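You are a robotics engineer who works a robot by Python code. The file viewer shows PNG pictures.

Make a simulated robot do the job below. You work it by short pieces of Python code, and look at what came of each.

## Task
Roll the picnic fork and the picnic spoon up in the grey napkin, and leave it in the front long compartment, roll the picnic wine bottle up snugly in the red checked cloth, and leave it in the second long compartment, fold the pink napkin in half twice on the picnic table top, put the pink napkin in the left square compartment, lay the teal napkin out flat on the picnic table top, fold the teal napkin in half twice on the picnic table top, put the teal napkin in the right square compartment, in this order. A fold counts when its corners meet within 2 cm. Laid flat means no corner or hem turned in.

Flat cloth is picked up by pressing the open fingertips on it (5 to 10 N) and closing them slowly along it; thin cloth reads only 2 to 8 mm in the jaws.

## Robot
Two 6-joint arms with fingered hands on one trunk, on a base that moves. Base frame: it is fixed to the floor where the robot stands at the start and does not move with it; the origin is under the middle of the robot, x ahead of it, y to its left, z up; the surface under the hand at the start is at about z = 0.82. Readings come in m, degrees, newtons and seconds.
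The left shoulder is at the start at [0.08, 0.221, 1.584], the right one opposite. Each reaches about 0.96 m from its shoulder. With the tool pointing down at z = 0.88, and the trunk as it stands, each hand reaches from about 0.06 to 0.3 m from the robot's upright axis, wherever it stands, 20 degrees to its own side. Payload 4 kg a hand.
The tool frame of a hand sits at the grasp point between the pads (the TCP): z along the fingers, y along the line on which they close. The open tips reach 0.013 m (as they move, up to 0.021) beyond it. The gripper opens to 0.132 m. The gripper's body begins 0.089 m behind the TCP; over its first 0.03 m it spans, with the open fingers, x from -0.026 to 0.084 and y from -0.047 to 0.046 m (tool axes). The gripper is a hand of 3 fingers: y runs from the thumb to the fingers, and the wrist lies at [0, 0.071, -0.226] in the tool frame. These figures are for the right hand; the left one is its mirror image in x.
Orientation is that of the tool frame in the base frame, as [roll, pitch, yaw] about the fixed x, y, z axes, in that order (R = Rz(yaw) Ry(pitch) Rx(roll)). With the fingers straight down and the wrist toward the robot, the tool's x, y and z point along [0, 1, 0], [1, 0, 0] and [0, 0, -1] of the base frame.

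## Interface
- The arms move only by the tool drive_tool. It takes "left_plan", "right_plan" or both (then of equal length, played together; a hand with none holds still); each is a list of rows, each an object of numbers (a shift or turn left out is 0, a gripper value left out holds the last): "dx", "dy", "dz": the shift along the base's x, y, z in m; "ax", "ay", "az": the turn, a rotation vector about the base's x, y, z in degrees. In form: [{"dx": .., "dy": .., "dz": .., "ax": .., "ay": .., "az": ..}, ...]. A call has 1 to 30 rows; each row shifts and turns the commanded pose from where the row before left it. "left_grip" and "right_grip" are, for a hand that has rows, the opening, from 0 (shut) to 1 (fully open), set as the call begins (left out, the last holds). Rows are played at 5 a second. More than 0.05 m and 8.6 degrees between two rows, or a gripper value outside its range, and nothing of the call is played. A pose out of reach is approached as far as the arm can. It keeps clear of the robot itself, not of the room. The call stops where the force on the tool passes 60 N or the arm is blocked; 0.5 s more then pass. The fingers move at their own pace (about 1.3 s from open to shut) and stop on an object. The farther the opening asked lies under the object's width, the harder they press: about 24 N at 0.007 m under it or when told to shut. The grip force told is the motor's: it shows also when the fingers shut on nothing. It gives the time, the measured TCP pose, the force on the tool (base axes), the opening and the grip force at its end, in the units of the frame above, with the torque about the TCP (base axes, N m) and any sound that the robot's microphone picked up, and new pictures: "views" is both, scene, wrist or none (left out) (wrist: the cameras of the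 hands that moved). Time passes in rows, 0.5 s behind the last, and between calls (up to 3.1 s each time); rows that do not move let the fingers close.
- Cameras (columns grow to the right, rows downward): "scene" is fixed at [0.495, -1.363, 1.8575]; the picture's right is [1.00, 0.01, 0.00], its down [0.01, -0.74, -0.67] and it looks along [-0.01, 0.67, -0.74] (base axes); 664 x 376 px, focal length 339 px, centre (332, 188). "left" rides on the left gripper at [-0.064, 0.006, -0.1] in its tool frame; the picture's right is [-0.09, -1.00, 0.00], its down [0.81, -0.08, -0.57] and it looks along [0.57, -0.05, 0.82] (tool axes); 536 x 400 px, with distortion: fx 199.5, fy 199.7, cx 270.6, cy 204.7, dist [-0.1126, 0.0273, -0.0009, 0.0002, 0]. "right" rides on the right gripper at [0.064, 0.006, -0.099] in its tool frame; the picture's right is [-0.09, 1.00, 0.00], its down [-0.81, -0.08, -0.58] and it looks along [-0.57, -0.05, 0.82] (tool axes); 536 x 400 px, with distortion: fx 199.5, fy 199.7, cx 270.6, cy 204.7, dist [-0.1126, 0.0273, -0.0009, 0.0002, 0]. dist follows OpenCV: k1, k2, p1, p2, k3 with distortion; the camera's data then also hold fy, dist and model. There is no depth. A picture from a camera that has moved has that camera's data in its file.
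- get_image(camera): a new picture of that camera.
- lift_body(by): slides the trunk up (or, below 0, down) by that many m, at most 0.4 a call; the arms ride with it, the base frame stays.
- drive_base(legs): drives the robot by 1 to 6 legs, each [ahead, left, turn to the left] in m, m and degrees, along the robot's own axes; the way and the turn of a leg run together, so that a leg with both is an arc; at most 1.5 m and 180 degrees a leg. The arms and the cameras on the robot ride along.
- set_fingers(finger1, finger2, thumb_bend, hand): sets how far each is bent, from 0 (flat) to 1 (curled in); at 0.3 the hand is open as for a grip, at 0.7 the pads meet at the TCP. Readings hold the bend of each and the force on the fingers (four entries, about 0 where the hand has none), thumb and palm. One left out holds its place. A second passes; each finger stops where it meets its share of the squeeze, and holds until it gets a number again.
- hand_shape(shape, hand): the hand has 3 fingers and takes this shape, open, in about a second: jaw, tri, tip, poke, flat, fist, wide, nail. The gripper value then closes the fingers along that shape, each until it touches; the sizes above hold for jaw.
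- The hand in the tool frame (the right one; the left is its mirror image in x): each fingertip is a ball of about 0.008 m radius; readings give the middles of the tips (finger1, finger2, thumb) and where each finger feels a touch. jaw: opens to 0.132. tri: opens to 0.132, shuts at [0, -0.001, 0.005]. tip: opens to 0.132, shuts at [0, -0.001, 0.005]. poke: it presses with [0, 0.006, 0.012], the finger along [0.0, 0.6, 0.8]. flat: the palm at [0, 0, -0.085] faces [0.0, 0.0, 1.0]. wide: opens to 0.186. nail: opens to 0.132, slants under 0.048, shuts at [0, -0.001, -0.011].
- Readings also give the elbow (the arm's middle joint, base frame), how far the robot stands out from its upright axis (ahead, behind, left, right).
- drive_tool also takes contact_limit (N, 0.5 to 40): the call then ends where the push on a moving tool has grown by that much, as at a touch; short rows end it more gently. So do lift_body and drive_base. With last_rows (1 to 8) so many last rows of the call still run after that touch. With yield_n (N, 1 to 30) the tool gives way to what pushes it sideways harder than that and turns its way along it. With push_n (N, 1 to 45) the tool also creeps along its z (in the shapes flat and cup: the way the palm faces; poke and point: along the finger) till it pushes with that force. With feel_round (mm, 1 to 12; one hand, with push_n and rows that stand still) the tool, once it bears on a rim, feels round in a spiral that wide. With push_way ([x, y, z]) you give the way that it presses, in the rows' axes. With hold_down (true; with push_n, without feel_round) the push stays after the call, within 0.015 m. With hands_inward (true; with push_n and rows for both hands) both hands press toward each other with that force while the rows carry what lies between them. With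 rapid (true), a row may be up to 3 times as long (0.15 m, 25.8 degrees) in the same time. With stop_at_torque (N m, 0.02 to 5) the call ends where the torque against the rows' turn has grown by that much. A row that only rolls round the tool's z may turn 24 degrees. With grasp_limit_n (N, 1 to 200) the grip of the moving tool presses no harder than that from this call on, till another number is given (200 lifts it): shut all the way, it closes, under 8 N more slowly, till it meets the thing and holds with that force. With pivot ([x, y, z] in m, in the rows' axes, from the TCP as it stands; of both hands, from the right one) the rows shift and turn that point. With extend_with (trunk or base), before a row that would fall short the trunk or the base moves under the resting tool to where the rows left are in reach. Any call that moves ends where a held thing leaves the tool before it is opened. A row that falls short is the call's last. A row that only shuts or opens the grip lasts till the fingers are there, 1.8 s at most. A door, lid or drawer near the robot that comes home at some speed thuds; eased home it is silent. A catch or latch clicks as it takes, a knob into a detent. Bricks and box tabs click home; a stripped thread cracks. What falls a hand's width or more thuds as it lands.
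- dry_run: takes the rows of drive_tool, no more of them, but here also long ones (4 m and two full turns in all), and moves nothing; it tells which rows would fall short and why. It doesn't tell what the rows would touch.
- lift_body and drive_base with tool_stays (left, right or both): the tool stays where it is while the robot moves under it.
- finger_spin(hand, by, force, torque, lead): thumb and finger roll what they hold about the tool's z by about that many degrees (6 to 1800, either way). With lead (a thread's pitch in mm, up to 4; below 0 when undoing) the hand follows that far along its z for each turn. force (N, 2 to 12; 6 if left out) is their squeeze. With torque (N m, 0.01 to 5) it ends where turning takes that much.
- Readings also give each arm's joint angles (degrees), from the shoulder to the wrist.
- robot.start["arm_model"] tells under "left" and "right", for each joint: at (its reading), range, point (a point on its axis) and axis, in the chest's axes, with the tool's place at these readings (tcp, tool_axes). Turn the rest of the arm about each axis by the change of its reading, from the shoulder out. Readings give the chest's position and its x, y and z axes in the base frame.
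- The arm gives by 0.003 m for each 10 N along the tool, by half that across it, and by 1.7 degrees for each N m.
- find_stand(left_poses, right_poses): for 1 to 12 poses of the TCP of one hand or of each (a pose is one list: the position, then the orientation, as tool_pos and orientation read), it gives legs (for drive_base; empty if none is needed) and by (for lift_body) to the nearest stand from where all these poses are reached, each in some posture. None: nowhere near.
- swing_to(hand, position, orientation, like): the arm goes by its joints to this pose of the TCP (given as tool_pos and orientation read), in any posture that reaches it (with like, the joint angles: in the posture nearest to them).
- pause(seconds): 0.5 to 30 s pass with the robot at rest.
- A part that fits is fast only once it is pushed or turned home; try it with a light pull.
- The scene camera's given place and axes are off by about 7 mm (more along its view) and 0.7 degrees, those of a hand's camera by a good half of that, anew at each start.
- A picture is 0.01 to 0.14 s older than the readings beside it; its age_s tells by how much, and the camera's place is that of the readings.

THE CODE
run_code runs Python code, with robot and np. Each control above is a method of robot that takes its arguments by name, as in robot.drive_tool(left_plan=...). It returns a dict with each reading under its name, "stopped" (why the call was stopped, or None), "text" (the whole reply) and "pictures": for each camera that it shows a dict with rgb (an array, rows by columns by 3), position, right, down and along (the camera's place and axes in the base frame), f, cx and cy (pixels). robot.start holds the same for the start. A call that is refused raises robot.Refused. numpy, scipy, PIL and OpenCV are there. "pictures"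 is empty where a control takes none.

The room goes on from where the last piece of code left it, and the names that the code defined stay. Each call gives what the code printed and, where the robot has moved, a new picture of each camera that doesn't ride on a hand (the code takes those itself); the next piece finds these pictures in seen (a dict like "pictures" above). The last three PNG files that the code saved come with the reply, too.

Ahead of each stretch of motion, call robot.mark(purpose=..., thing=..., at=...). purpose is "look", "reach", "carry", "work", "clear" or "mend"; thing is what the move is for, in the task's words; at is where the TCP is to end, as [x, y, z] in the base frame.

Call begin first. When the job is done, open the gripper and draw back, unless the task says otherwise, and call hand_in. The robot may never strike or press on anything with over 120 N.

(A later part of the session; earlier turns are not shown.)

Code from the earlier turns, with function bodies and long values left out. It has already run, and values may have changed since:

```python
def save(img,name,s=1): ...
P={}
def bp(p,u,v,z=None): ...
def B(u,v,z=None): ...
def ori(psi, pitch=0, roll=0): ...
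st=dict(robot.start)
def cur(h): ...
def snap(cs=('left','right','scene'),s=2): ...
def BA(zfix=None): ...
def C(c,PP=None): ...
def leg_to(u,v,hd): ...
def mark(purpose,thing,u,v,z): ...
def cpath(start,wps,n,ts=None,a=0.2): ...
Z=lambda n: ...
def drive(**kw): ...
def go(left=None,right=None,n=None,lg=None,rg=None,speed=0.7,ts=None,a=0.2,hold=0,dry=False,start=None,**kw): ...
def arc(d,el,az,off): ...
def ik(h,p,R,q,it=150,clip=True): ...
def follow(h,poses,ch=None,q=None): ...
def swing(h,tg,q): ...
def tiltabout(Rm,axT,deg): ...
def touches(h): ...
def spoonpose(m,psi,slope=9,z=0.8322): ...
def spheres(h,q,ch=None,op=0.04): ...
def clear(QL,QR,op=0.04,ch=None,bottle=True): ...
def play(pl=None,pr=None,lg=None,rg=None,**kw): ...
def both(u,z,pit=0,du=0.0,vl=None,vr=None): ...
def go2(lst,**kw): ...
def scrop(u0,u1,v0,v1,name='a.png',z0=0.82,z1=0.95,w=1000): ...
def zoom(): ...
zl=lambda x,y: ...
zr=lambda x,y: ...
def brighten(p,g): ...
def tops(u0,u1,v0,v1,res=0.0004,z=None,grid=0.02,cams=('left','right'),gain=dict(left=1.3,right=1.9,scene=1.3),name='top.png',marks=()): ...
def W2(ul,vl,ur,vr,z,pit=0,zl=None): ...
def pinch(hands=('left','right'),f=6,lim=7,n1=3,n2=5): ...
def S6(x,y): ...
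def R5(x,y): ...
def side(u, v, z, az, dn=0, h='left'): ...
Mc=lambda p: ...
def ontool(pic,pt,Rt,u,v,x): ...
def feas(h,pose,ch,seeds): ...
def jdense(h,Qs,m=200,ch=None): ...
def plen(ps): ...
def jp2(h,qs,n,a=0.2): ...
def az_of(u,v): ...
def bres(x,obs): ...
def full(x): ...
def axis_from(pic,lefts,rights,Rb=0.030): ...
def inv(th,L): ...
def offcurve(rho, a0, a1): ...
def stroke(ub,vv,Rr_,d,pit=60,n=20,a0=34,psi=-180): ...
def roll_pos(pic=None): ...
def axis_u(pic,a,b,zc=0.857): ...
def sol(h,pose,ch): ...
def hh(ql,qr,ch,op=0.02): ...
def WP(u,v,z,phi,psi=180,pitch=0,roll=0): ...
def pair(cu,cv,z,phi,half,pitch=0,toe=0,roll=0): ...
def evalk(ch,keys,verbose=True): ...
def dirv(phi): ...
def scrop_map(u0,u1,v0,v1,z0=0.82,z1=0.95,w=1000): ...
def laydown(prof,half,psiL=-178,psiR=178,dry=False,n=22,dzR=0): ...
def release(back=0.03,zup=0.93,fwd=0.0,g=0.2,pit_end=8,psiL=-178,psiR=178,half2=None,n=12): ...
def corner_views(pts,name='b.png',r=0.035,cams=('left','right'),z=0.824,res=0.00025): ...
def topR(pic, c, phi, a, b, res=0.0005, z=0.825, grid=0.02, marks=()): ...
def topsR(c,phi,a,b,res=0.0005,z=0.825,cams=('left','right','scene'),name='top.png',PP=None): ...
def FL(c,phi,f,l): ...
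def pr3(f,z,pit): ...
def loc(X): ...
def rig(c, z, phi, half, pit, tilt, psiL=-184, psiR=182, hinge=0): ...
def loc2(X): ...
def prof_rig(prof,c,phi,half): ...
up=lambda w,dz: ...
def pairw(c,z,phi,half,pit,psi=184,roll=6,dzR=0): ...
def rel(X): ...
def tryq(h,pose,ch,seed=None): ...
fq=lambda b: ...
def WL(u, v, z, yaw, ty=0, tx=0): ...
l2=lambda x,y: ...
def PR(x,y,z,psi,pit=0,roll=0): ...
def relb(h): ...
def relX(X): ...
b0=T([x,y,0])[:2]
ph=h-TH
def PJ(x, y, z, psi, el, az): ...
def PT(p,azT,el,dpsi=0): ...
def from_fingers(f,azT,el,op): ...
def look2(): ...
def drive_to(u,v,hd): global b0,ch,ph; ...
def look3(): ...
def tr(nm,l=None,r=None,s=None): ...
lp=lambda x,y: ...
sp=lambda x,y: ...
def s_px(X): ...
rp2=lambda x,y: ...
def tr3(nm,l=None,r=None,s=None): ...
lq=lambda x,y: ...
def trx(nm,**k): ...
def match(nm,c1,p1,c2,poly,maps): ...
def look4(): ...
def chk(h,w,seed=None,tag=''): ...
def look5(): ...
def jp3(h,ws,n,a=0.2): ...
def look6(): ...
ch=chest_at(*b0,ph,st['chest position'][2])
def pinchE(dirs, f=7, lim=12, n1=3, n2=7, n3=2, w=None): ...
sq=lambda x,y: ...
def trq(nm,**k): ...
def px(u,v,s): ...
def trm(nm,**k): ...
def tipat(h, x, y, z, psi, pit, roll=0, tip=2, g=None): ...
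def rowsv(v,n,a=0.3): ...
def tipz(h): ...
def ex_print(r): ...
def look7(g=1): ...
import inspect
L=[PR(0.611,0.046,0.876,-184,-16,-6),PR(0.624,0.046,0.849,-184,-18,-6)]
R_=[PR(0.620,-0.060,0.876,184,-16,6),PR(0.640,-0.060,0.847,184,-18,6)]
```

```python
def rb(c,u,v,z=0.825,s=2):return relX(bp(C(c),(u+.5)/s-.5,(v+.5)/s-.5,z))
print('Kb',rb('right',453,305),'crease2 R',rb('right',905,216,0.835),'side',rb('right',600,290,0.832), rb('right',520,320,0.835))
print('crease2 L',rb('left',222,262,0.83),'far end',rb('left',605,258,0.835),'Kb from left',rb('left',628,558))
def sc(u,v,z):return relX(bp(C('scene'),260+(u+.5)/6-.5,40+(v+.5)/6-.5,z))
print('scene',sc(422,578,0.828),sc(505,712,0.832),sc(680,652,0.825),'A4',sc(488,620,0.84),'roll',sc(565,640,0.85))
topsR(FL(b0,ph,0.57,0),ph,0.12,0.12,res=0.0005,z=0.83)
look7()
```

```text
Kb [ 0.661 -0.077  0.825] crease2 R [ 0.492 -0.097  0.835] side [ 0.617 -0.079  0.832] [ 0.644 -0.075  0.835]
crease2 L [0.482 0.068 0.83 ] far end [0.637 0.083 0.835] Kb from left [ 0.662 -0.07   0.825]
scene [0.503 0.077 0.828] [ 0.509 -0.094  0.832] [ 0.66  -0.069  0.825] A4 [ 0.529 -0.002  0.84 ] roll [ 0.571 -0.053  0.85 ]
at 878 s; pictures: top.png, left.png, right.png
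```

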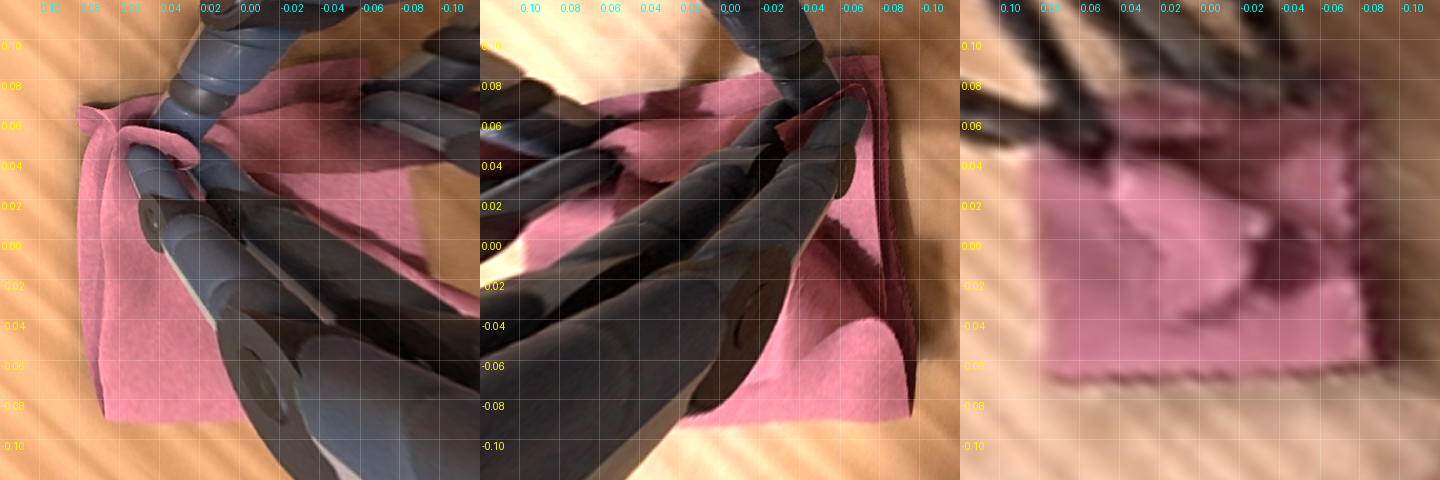

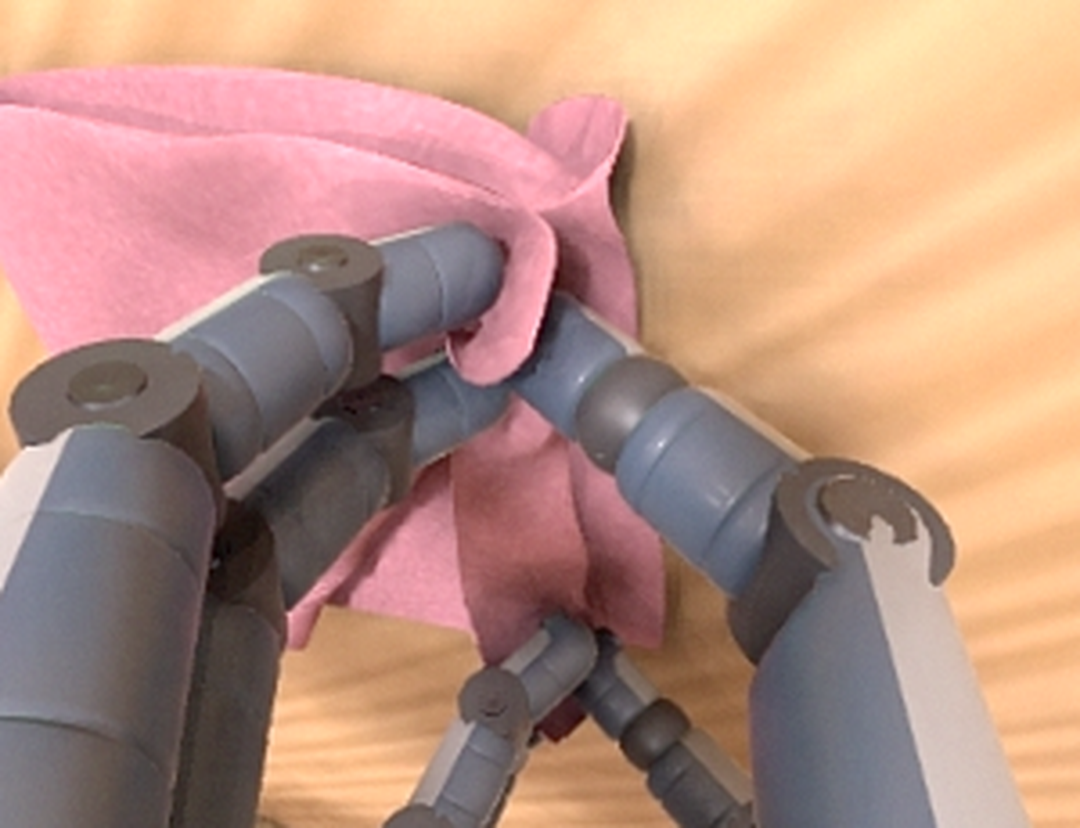

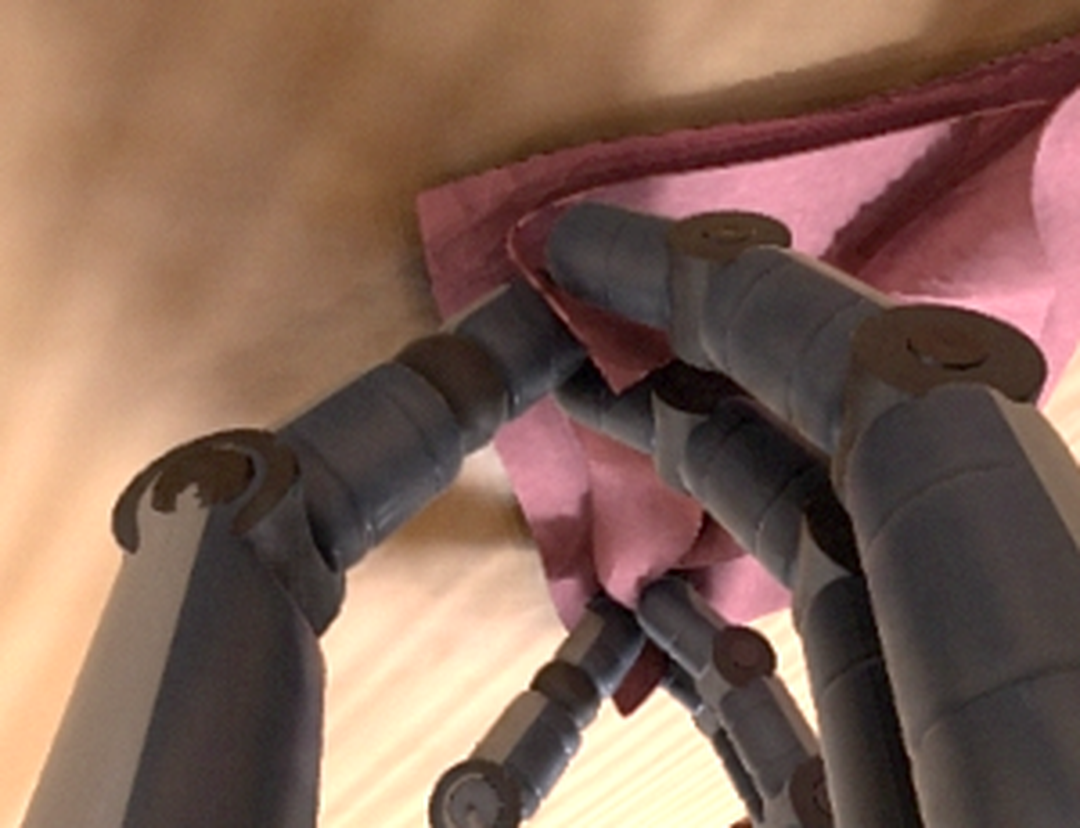

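```python
m7={'left':lambda u,v:(130+(u+.5)/3.6-.5,100+(v+.5)/3.6-.5),'right':lambda u,v:(110+(u+.5)/3.6-.5,100+(v+.5)/3.6-.5),'scene':lambda u,v:(260+(u+.5)/6-.5,40+(v+.5)/6-.5)}
M=m7
trm('S2',left=(555,742),right=(615,392))
trm('Kb',left=(660,647),right=(417,193))
trm('creaseEnd',left=(490,385),right=(625,715))
for h in('left','right'):
    p,R=cur(h);print(h,[relX(p+R@np.array(t)) for t in st[h+'_fingertips']])
for z in(0.833,0.838,0.843):print(z,relX(bp(C('right'),*M['right'](507,240),z)),relX(bp(C('right'),*M['right'](570,190),z)))
```

```text
S2 rob [ 0.641 -0.061  0.864] [0. 0.]
Kb rob [ 0.662 -0.076  0.822] [0. 0.]
creaseEnd rob [0.631 0.055 0.865] [0.003 0.003]
left [array([0.615, 0.058, 0.844]), array([0.617, 0.034, 0.845]), array([0.63 , 0.045, 0.842])]
right [array([ 0.639, -0.071,  0.841]), array([ 0.638, -0.047,  0.844]), array([ 0.647, -0.058,  0.84 ])]
0.833 [ 0.649 -0.07   0.833] [ 0.638 -0.078  0.833]
0.838 [ 0.65  -0.073  0.838] [ 0.64  -0.08   0.838]
0.843 [ 0.651 -0.076  0.843] [ 0.641 -0.083  0.843]
at 878 s; pictures: none, as the robot has not moved
```

```python
R_=[PR(0.626,-0.062,0.847,184,-16,6)]
L=[PR(0.621,0.047,0.848,-184,-16,-6)]
robot.mark(purpose='work',thing='pink napkin',at=R_[-1][0].tolist())
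go(L,R_,n=4,lg=0,rg=0)
snap();look5()
print(rb('right',453,305))
topsR(FL(b0,ph,0.57,0),ph,0.12,0.12,res=0.0005,z=0.83)
```

```text
[ 0.647 -0.079  0.825]
at 879 s; pictures: scene, right.png, a.png, top.png
```

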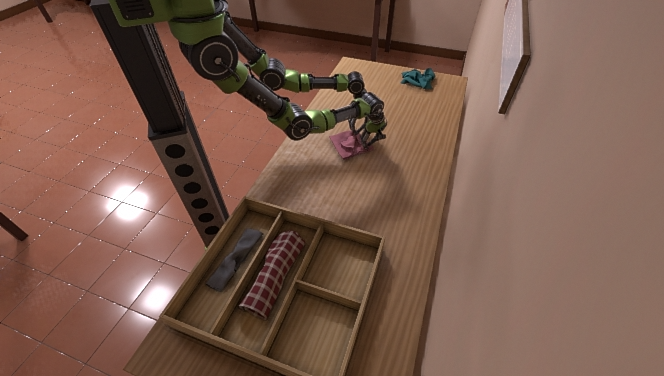

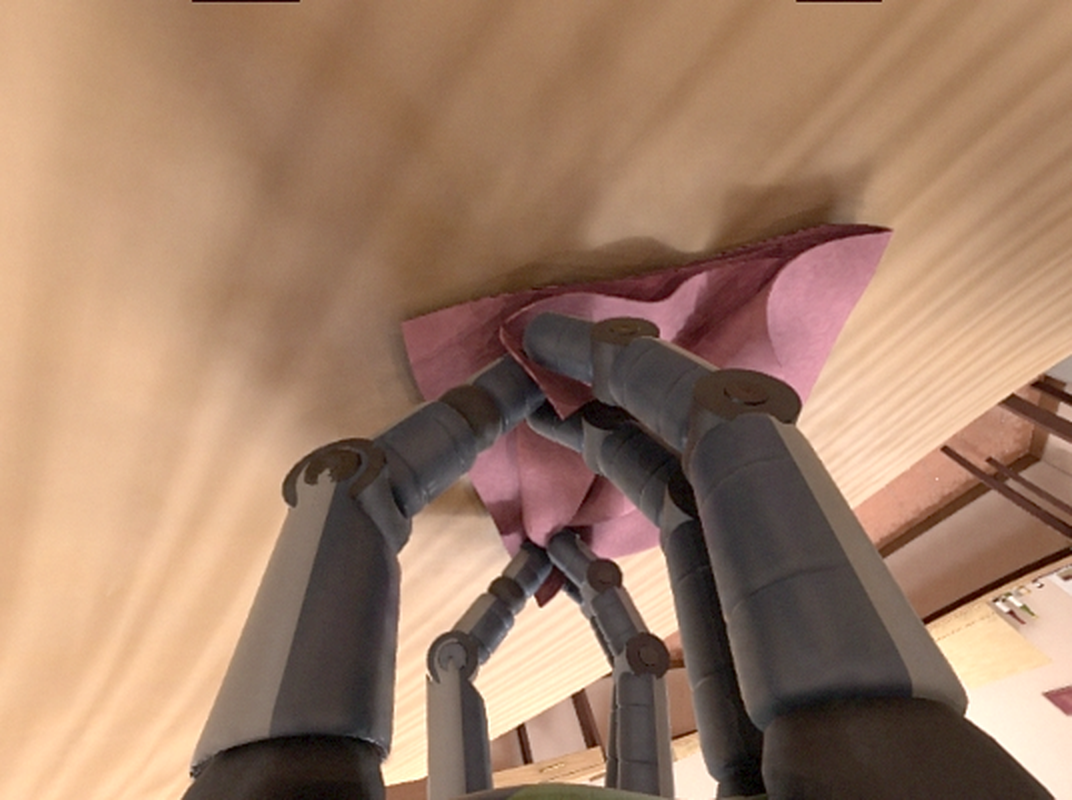

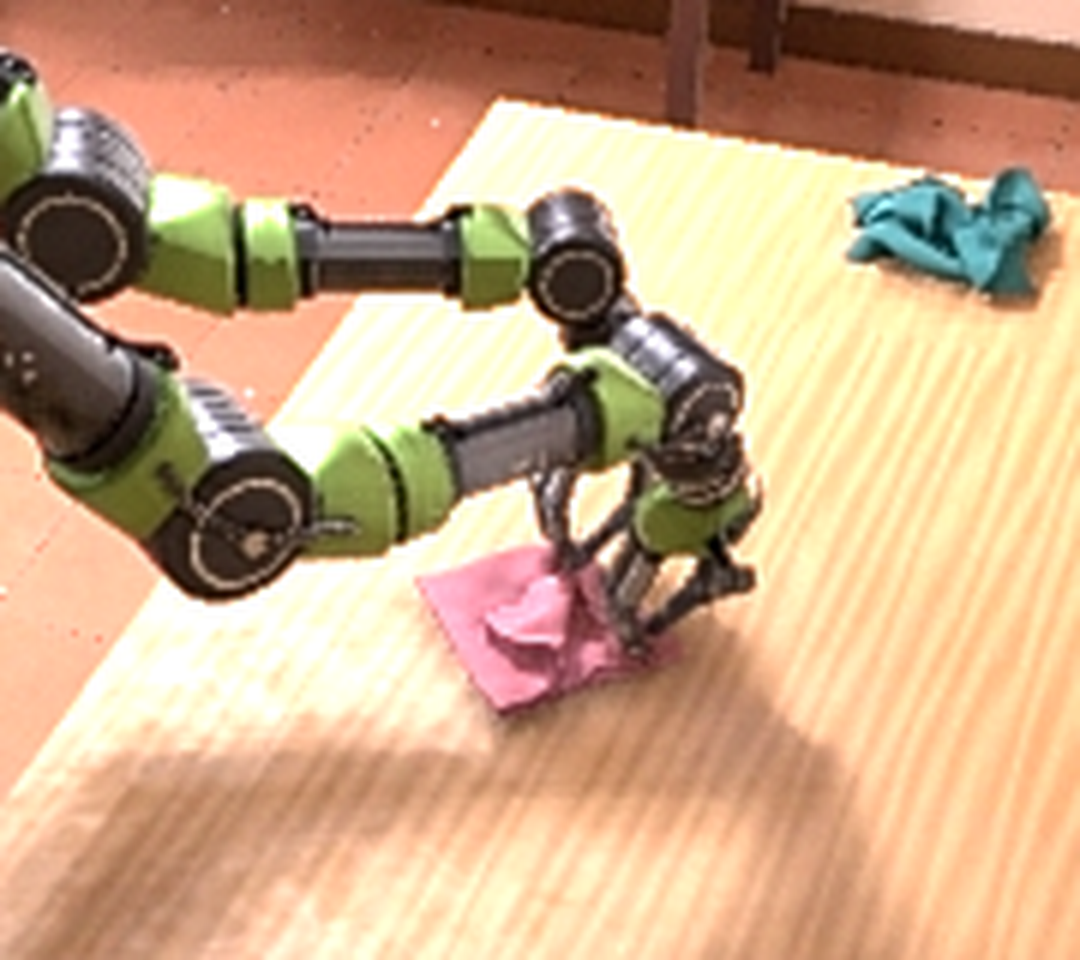

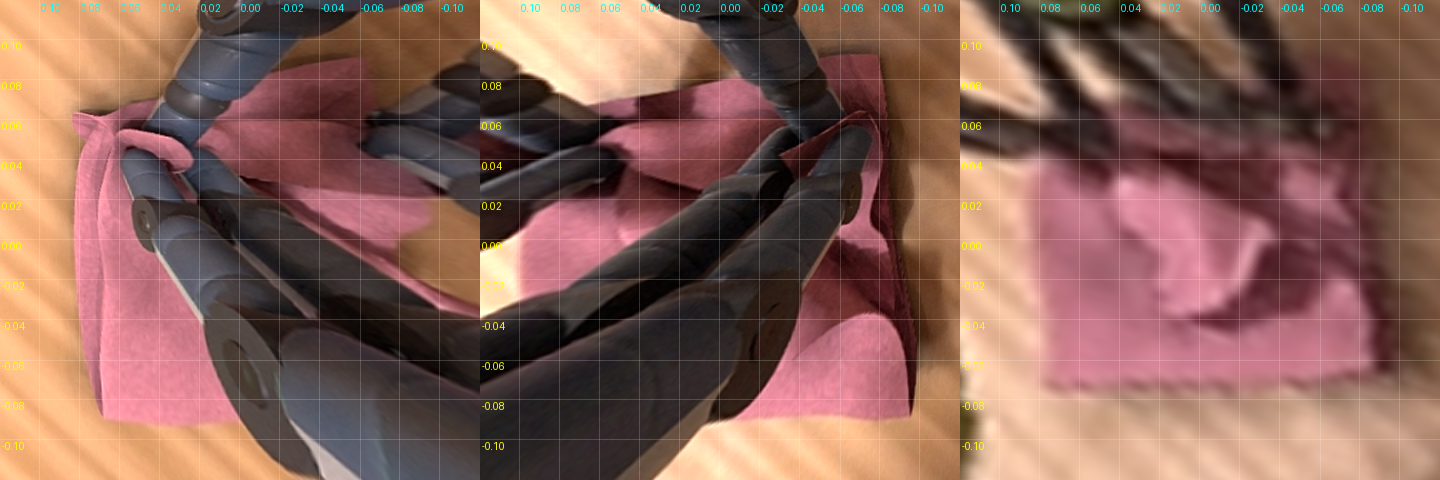

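```python
L=[PR(0.634,0.048,0.850,-184,-12,-6),PR(0.660,0.052,0.851,-184,-3,-6),PR(0.662,0.062,0.875,-184,0,-5),PR(0.62,0.09,0.925,-182,0,-2)]
R_=[PR(0.639,-0.063,0.849,184,-12,6),PR(0.665,-0.066,0.850,184,-3,6),PR(0.667,-0.072,0.875,184,0,5),PR(0.60,-0.07,0.925,182,0,2)]
robot.mark(purpose='clear',thing='pink napkin',at=R_[-1][0].tolist())
go(L,R_,n=15,ts=[0,2.2,4,5,7.5],lg=0.2,rg=0.2)
snap();look5()
topsR(FL(b0,ph,0.57,0),ph,0.12,0.12,res=0.0005,z=0.83)
```

```text
at 883 s; pictures: scene, right.png, a.png, top.png
```

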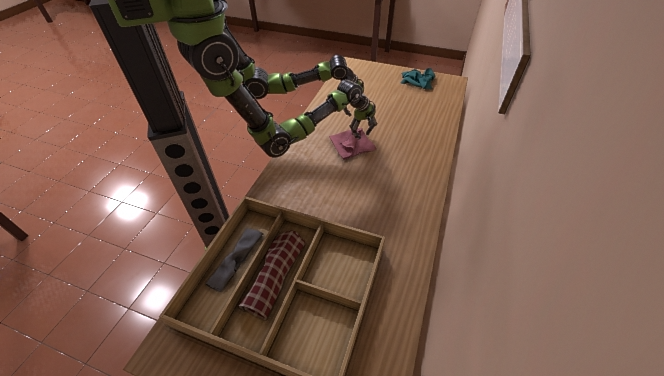

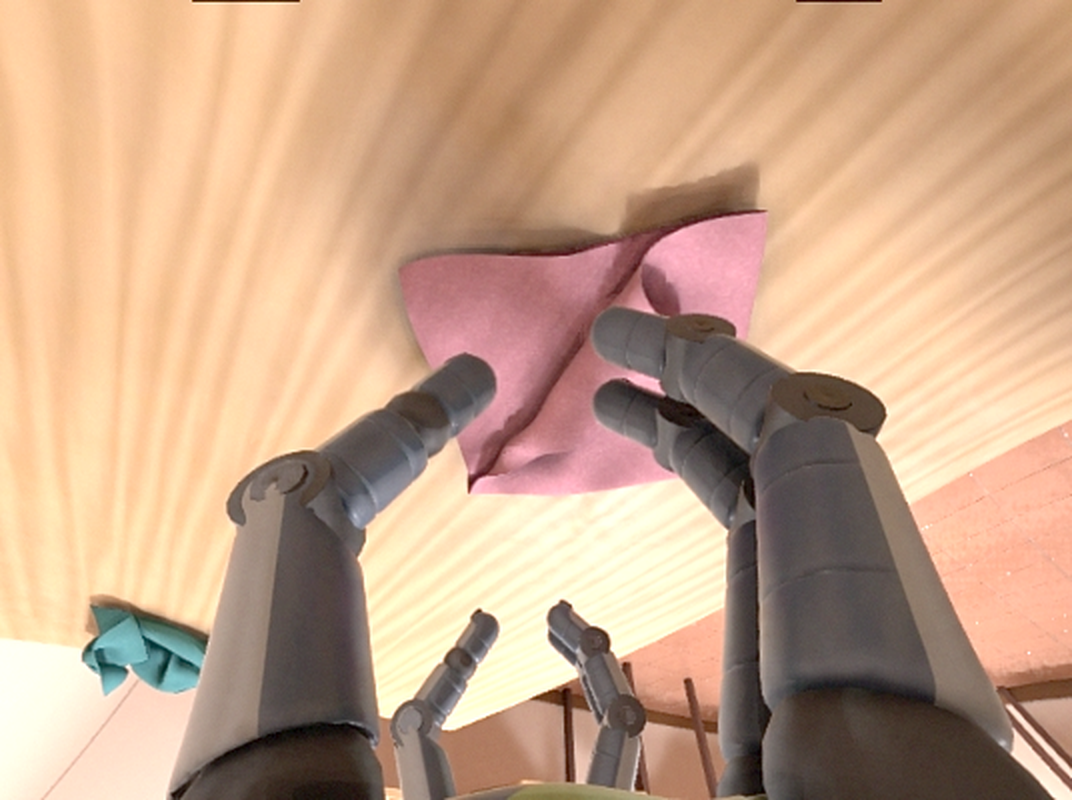

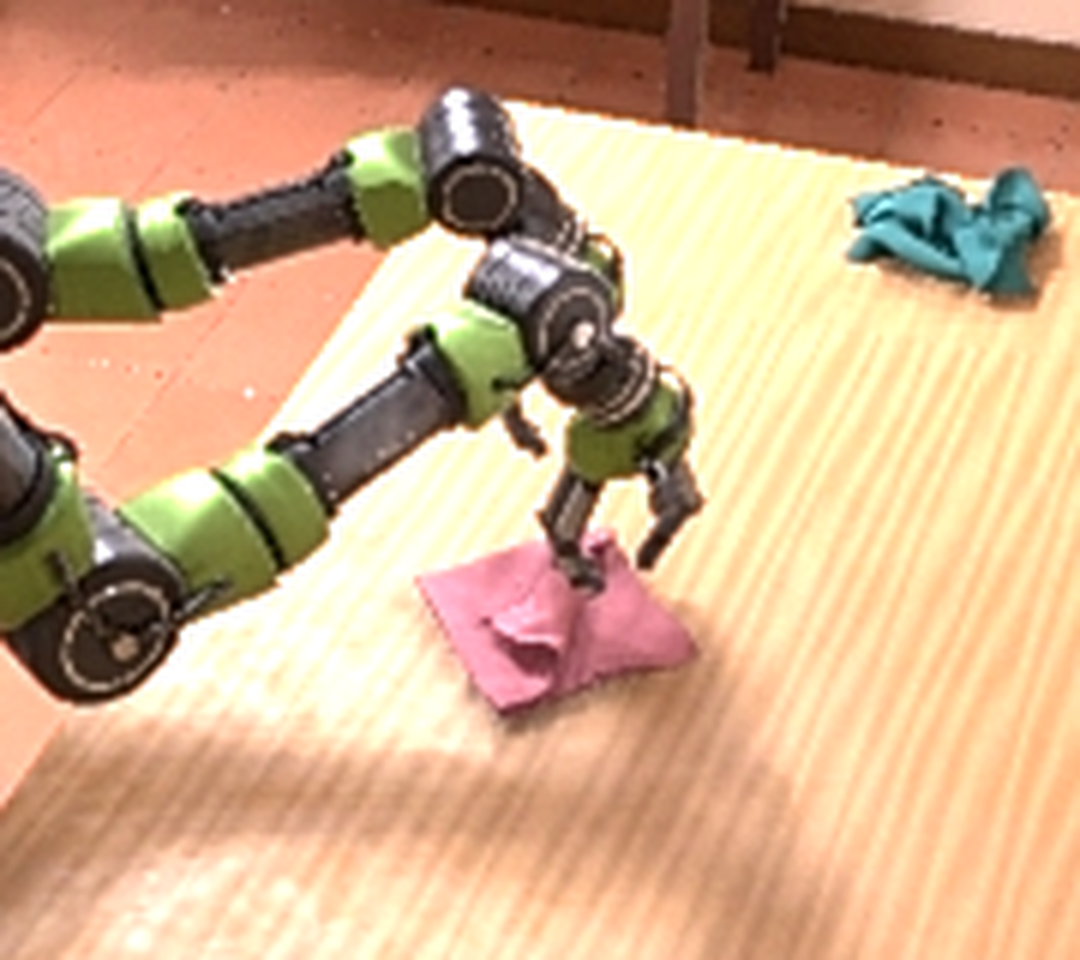

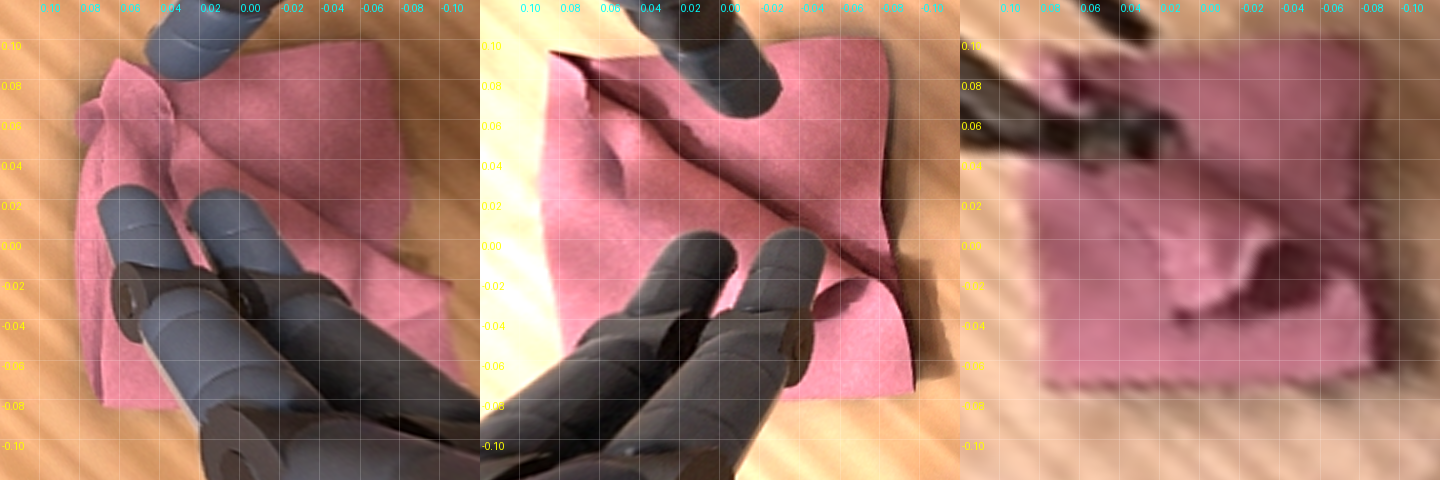

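```python
look7()
save(np.clip(P['scene']['rgb'][120:170,320:385]*2.2,0,255).astype(np.uint8),'a.png',16)
```

```text
at 883 s; pictures: left.png, right.png, a.png
```

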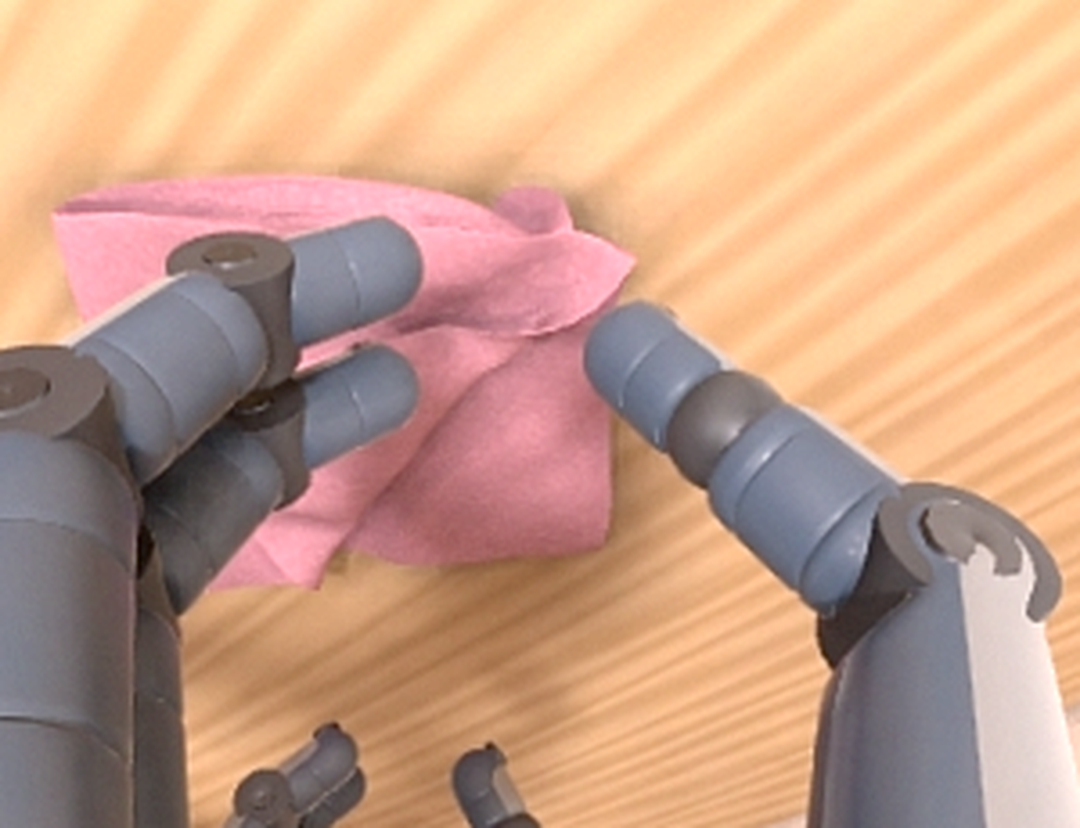

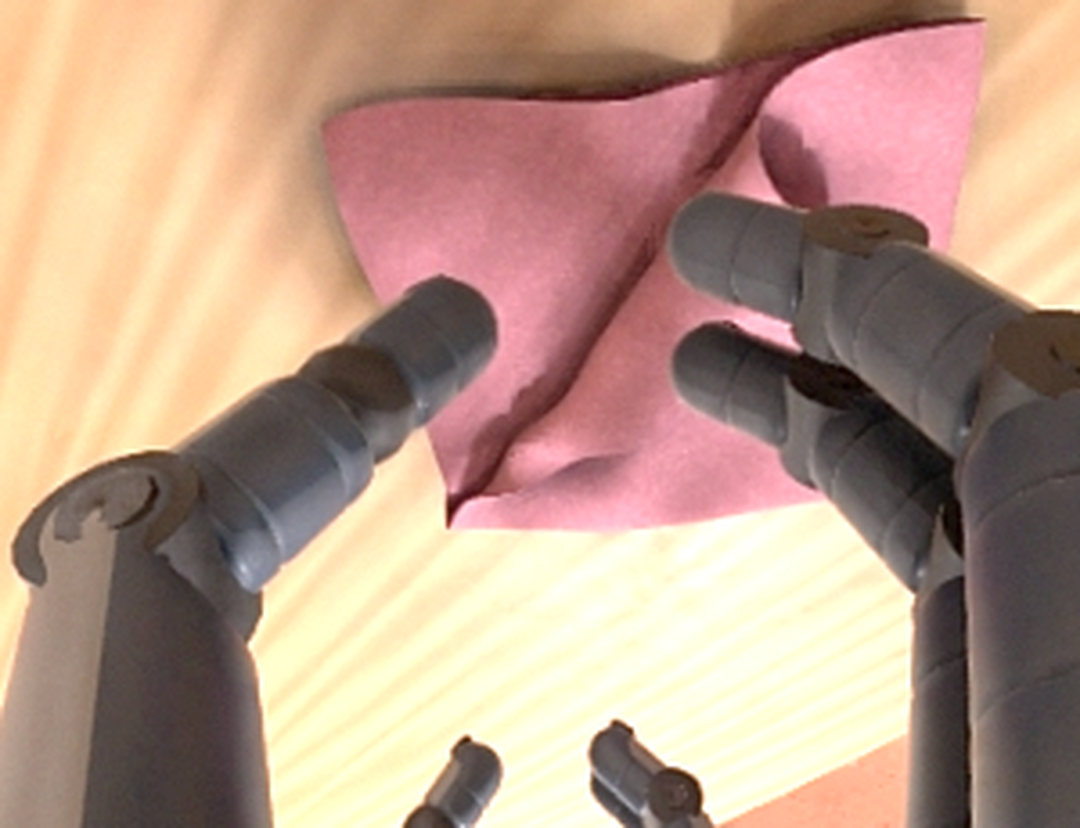

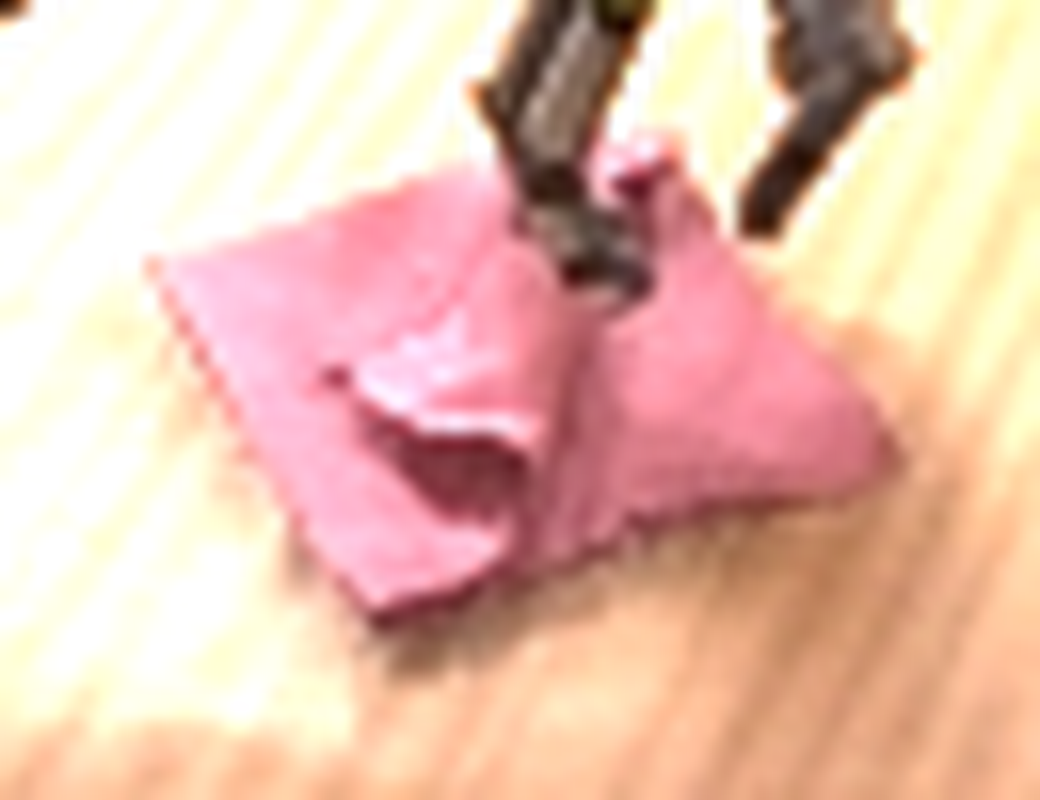

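```python
L=[PR(0.515,0.085,0.90,-182,0,-4)]
R_=[PR(0.485,-0.05,0.89,182,30,4)]
print(evalk(ch,[(L[0],R_[0])]))
robot.mark(purpose='reach',thing='pink napkin',at=R_[-1][0].tolist())
go(L,R_,n=7,rg=0.3,lg=0.2)
snap();look7()
save(np.clip(P['scene']['rgb'][120:170,320:385]*2.0,0,255).astype(np.uint8),'a.png',16)
```

```text
[-18, 1, 104, -8, -65, -162] [-34, -16, 107, -54, -37, -118] hh 0.081
True
at 885 s; pictures: scene, left.png, right.png, a.png
```

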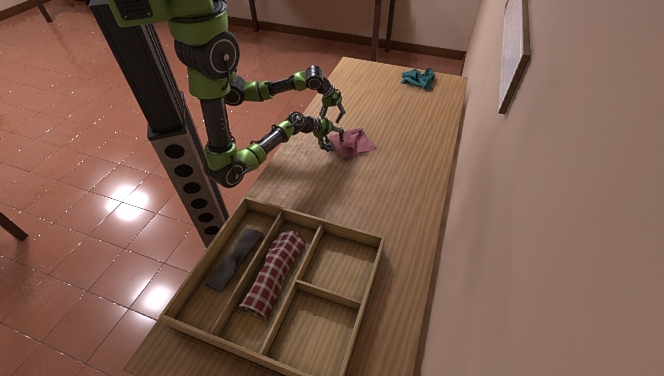

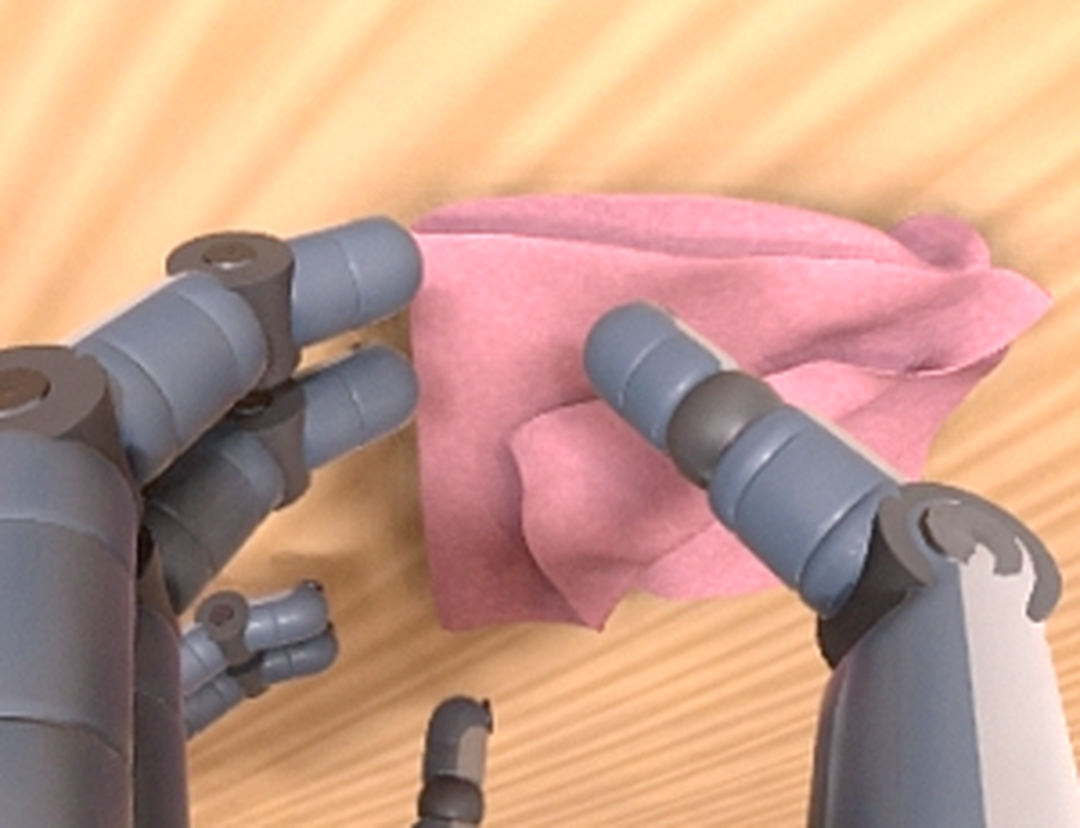

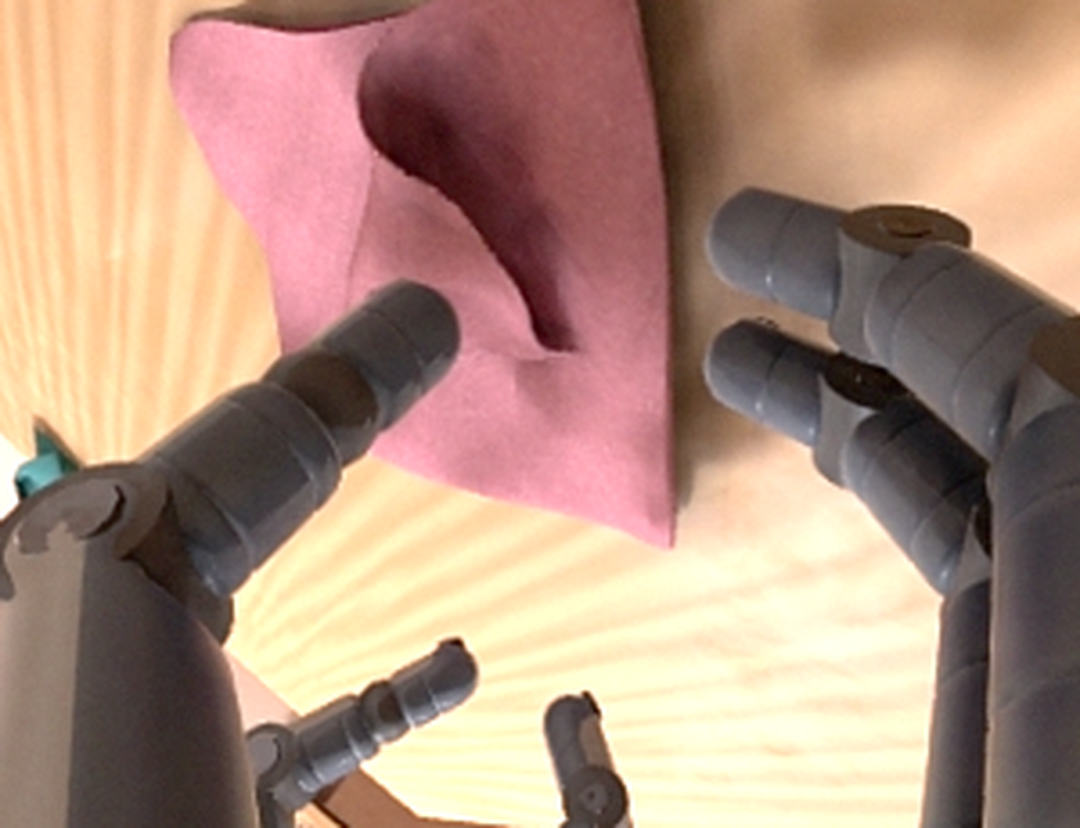

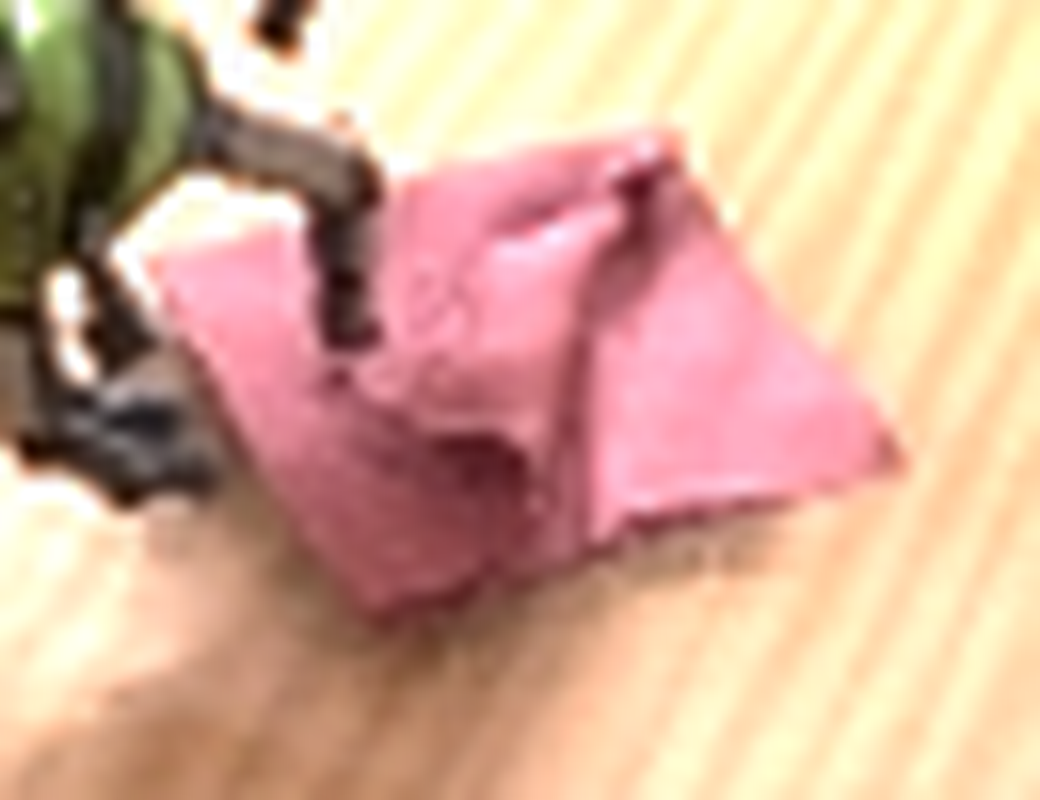

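```python
trm('tip',left=(510,440),right=(572,350))
trm('top',left=(602,630),right=(378,152))
trm('closed corner',left=(412,232),right=(672,548))
poly=[(572,350),(540,343),(520,297),(490,247),(460,208),(430,183),(400,168),(378,152),(362,120),(360,80),(380,45)]
for q in [(519,470),(522,510),(528,545),(548,575),(575,603),(590,622)]:match(str(q),'left',q,'right',poly,M)
for q in[(442,630),(428,540),(418,430),(413,330)]:match('crease'+str(q),'left',q,'right',[(672,548),(672,400),(665,200),(652,80),(636,0),(615,-100)],M)
trm('S2',left=(770,592),right=(172,32))
print(relX(bp(C('right'),*M['right'](170,45),0.825)))
```

```text
tip rob [0.521 0.001 0.834] [0. 0.]
top rob [ 0.555 -0.062  0.858] [0.003 0.003]
closed corner rob [0.492 0.072 0.835] [0.001 0.001]
(519, 470) [546. 344.] [ 0.525 -0.004  0.841] 0.0001
(522, 510) [526. 311.] [ 0.526 -0.018  0.845] 0.0001
(528, 545) [502. 267.] [ 0.529 -0.032  0.848] 0.0001
(548, 575) [463. 211.] [ 0.537 -0.046  0.849] 0.0001
(575, 603) [410. 173.] [ 0.547 -0.056  0.853] 0.0001
(590, 622) [377. 149.] [ 0.553 -0.062  0.856] 0.0
crease(442, 630) [ 615. -100.] [ 0.5   -0.107  0.834] 0.0003
crease(428, 540) [661. 159.] [ 0.495 -0.056  0.829] 0.0
crease(418, 430) [671. 363.] [0.493 0.    0.83 ] 0.0002
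crease(413, 330) [672. 469.] [0.492 0.039 0.831] 0.0
S2 rob [ 0.634 -0.082  0.837] [0.008 0.008]
[ 0.673 -0.076  0.825]
at 885 s; pictures: none, as the robot has not moved
```

```python
for az in(-25,-35):
  for h,ps in(('right',180+az),('left',-180+az)):
    chk(h,PJ(0.545,-0.028,0.855,ps,38,az),tag='az%d start'%az)
    chk(h,PJ(0.59,-0.04,0.89,ps,10,az),tag='   mid')
    chk(h,PJ(0.635,-0.06,0.847,ps,-12,az),tag='   end')
print(evalk(ch,[(PR(0.56,0.16,0.92,-182,0,-8),PJ(0.52,-0.028,0.855,148,38,-32)),(PR(0.58,0.13,0.92,-182,0,-8),PJ(0.52,-0.028,0.855,148,38,-32))]))
```

```text
az-25 start r [-44.   4.  77. -81. -67. -85.] 0.0 47.6
   mid r [ -29.   13.   83.  -42.  -68. -120.] 0.0 46.7
   end r [ -18.   30.   55.  -20.  -66. -132.] 0.0001 39.8
az-25 start l [ -30.   -6.   88.  -51.   -7. -127.] 0.0001 44.5
   mid l [ -28.   13.   84.   -3.  -47. -172.] 0.0224 0.0
   end l [ -27.   41.   37.   -1.  -50. -172.] 0.0286 0.0
az-35 start r [-45.  10.  70. -80. -78. -82.] 0.0 36.9
   mid r [ -30.   16.   80.  -46.  -75. -111.] 0.0 39.7
   end r [ -18.   31.   54.  -24.  -69. -122.] 0.0 46.0
az-35 start l [-24.  -6.  88.  68. -11. 110.] 0.0001 59.5
   mid l [-25.  13.  84.  10. -48. 167.] 0.0001 4.8
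   end l [-27.  41.  37.   5. -50. 169.] 0.0 2.6
     [-4, 5, 102, 5, -66, -172] X0.019 [-47, 5, 76, -79, -78, -83] hh 0.064
     [-8, 8, 97, 3, -65, -172] [-47, 5, 76, -79, -78, -83] hh 0.046
False
at 885 s; pictures: none, as the robot has not moved
```

```python
print(st['right_fingertips'])
def fat(h,x,y,z,R):
    t=np.mean(st[h+'_fingertips'][:2],axis=0);return B(*FL(b0,ph,x,y),z)-R@t,R
Rr=PJ(0,0,0,150,36,-30)[1]
R_=[fat('right',0.494,-0.029,0.852,Rr),fat('right',0.511,-0.029,0.8415,Rr),fat('right',0.534,-0.027,0.8412,Rr)]
l=PR(0.565,0.135,0.905,-177,0,-6);L=[l,l,l]
print(evalk(ch,list(zip(L,R_))))
robot.mark(purpose='reach',thing='pink napkin',at=R_[-1][0].tolist())
go(L,R_,n=13,ts=[0,3,4.2,6.2])
for h in('right',):
    p,R=cur(h);print(h,[relX(p+R@np.array(t)) for t in st[h+'_fingertips']],st['right_force'])
snap();look7()
save(np.clip(P['scene']['rgb'][120:170,320:385]*2.0,0,255).astype(np.uint8),'a.png',16)
```

```text
[[0.012, 0.0282, 0.0045], [-0.0123, 0.0278, 0.0051], [0.0003, -0.0293, 0.0044]]
     [-9, 6, 98, -4, -64, -165] [-46, 1, 85, -77, -75, -89] hh 0.047
     [-9, 6, 98, -4, -64, -165] [-44, 3, 80, -77, -73, -87] hh 0.054
     [-9, 6, 98, -4, -64, -165] [-42, 6, 77, -77, -71, -87] hh 0.052
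True
right [array([ 0.528, -0.037,  0.843]), array([ 0.541, -0.016,  0.843]), array([ 0.575, -0.05 ,  0.877])] [0.7, 0.9, -0.4]
at 888 s; pictures: scene, left.png, right.png, a.png
```

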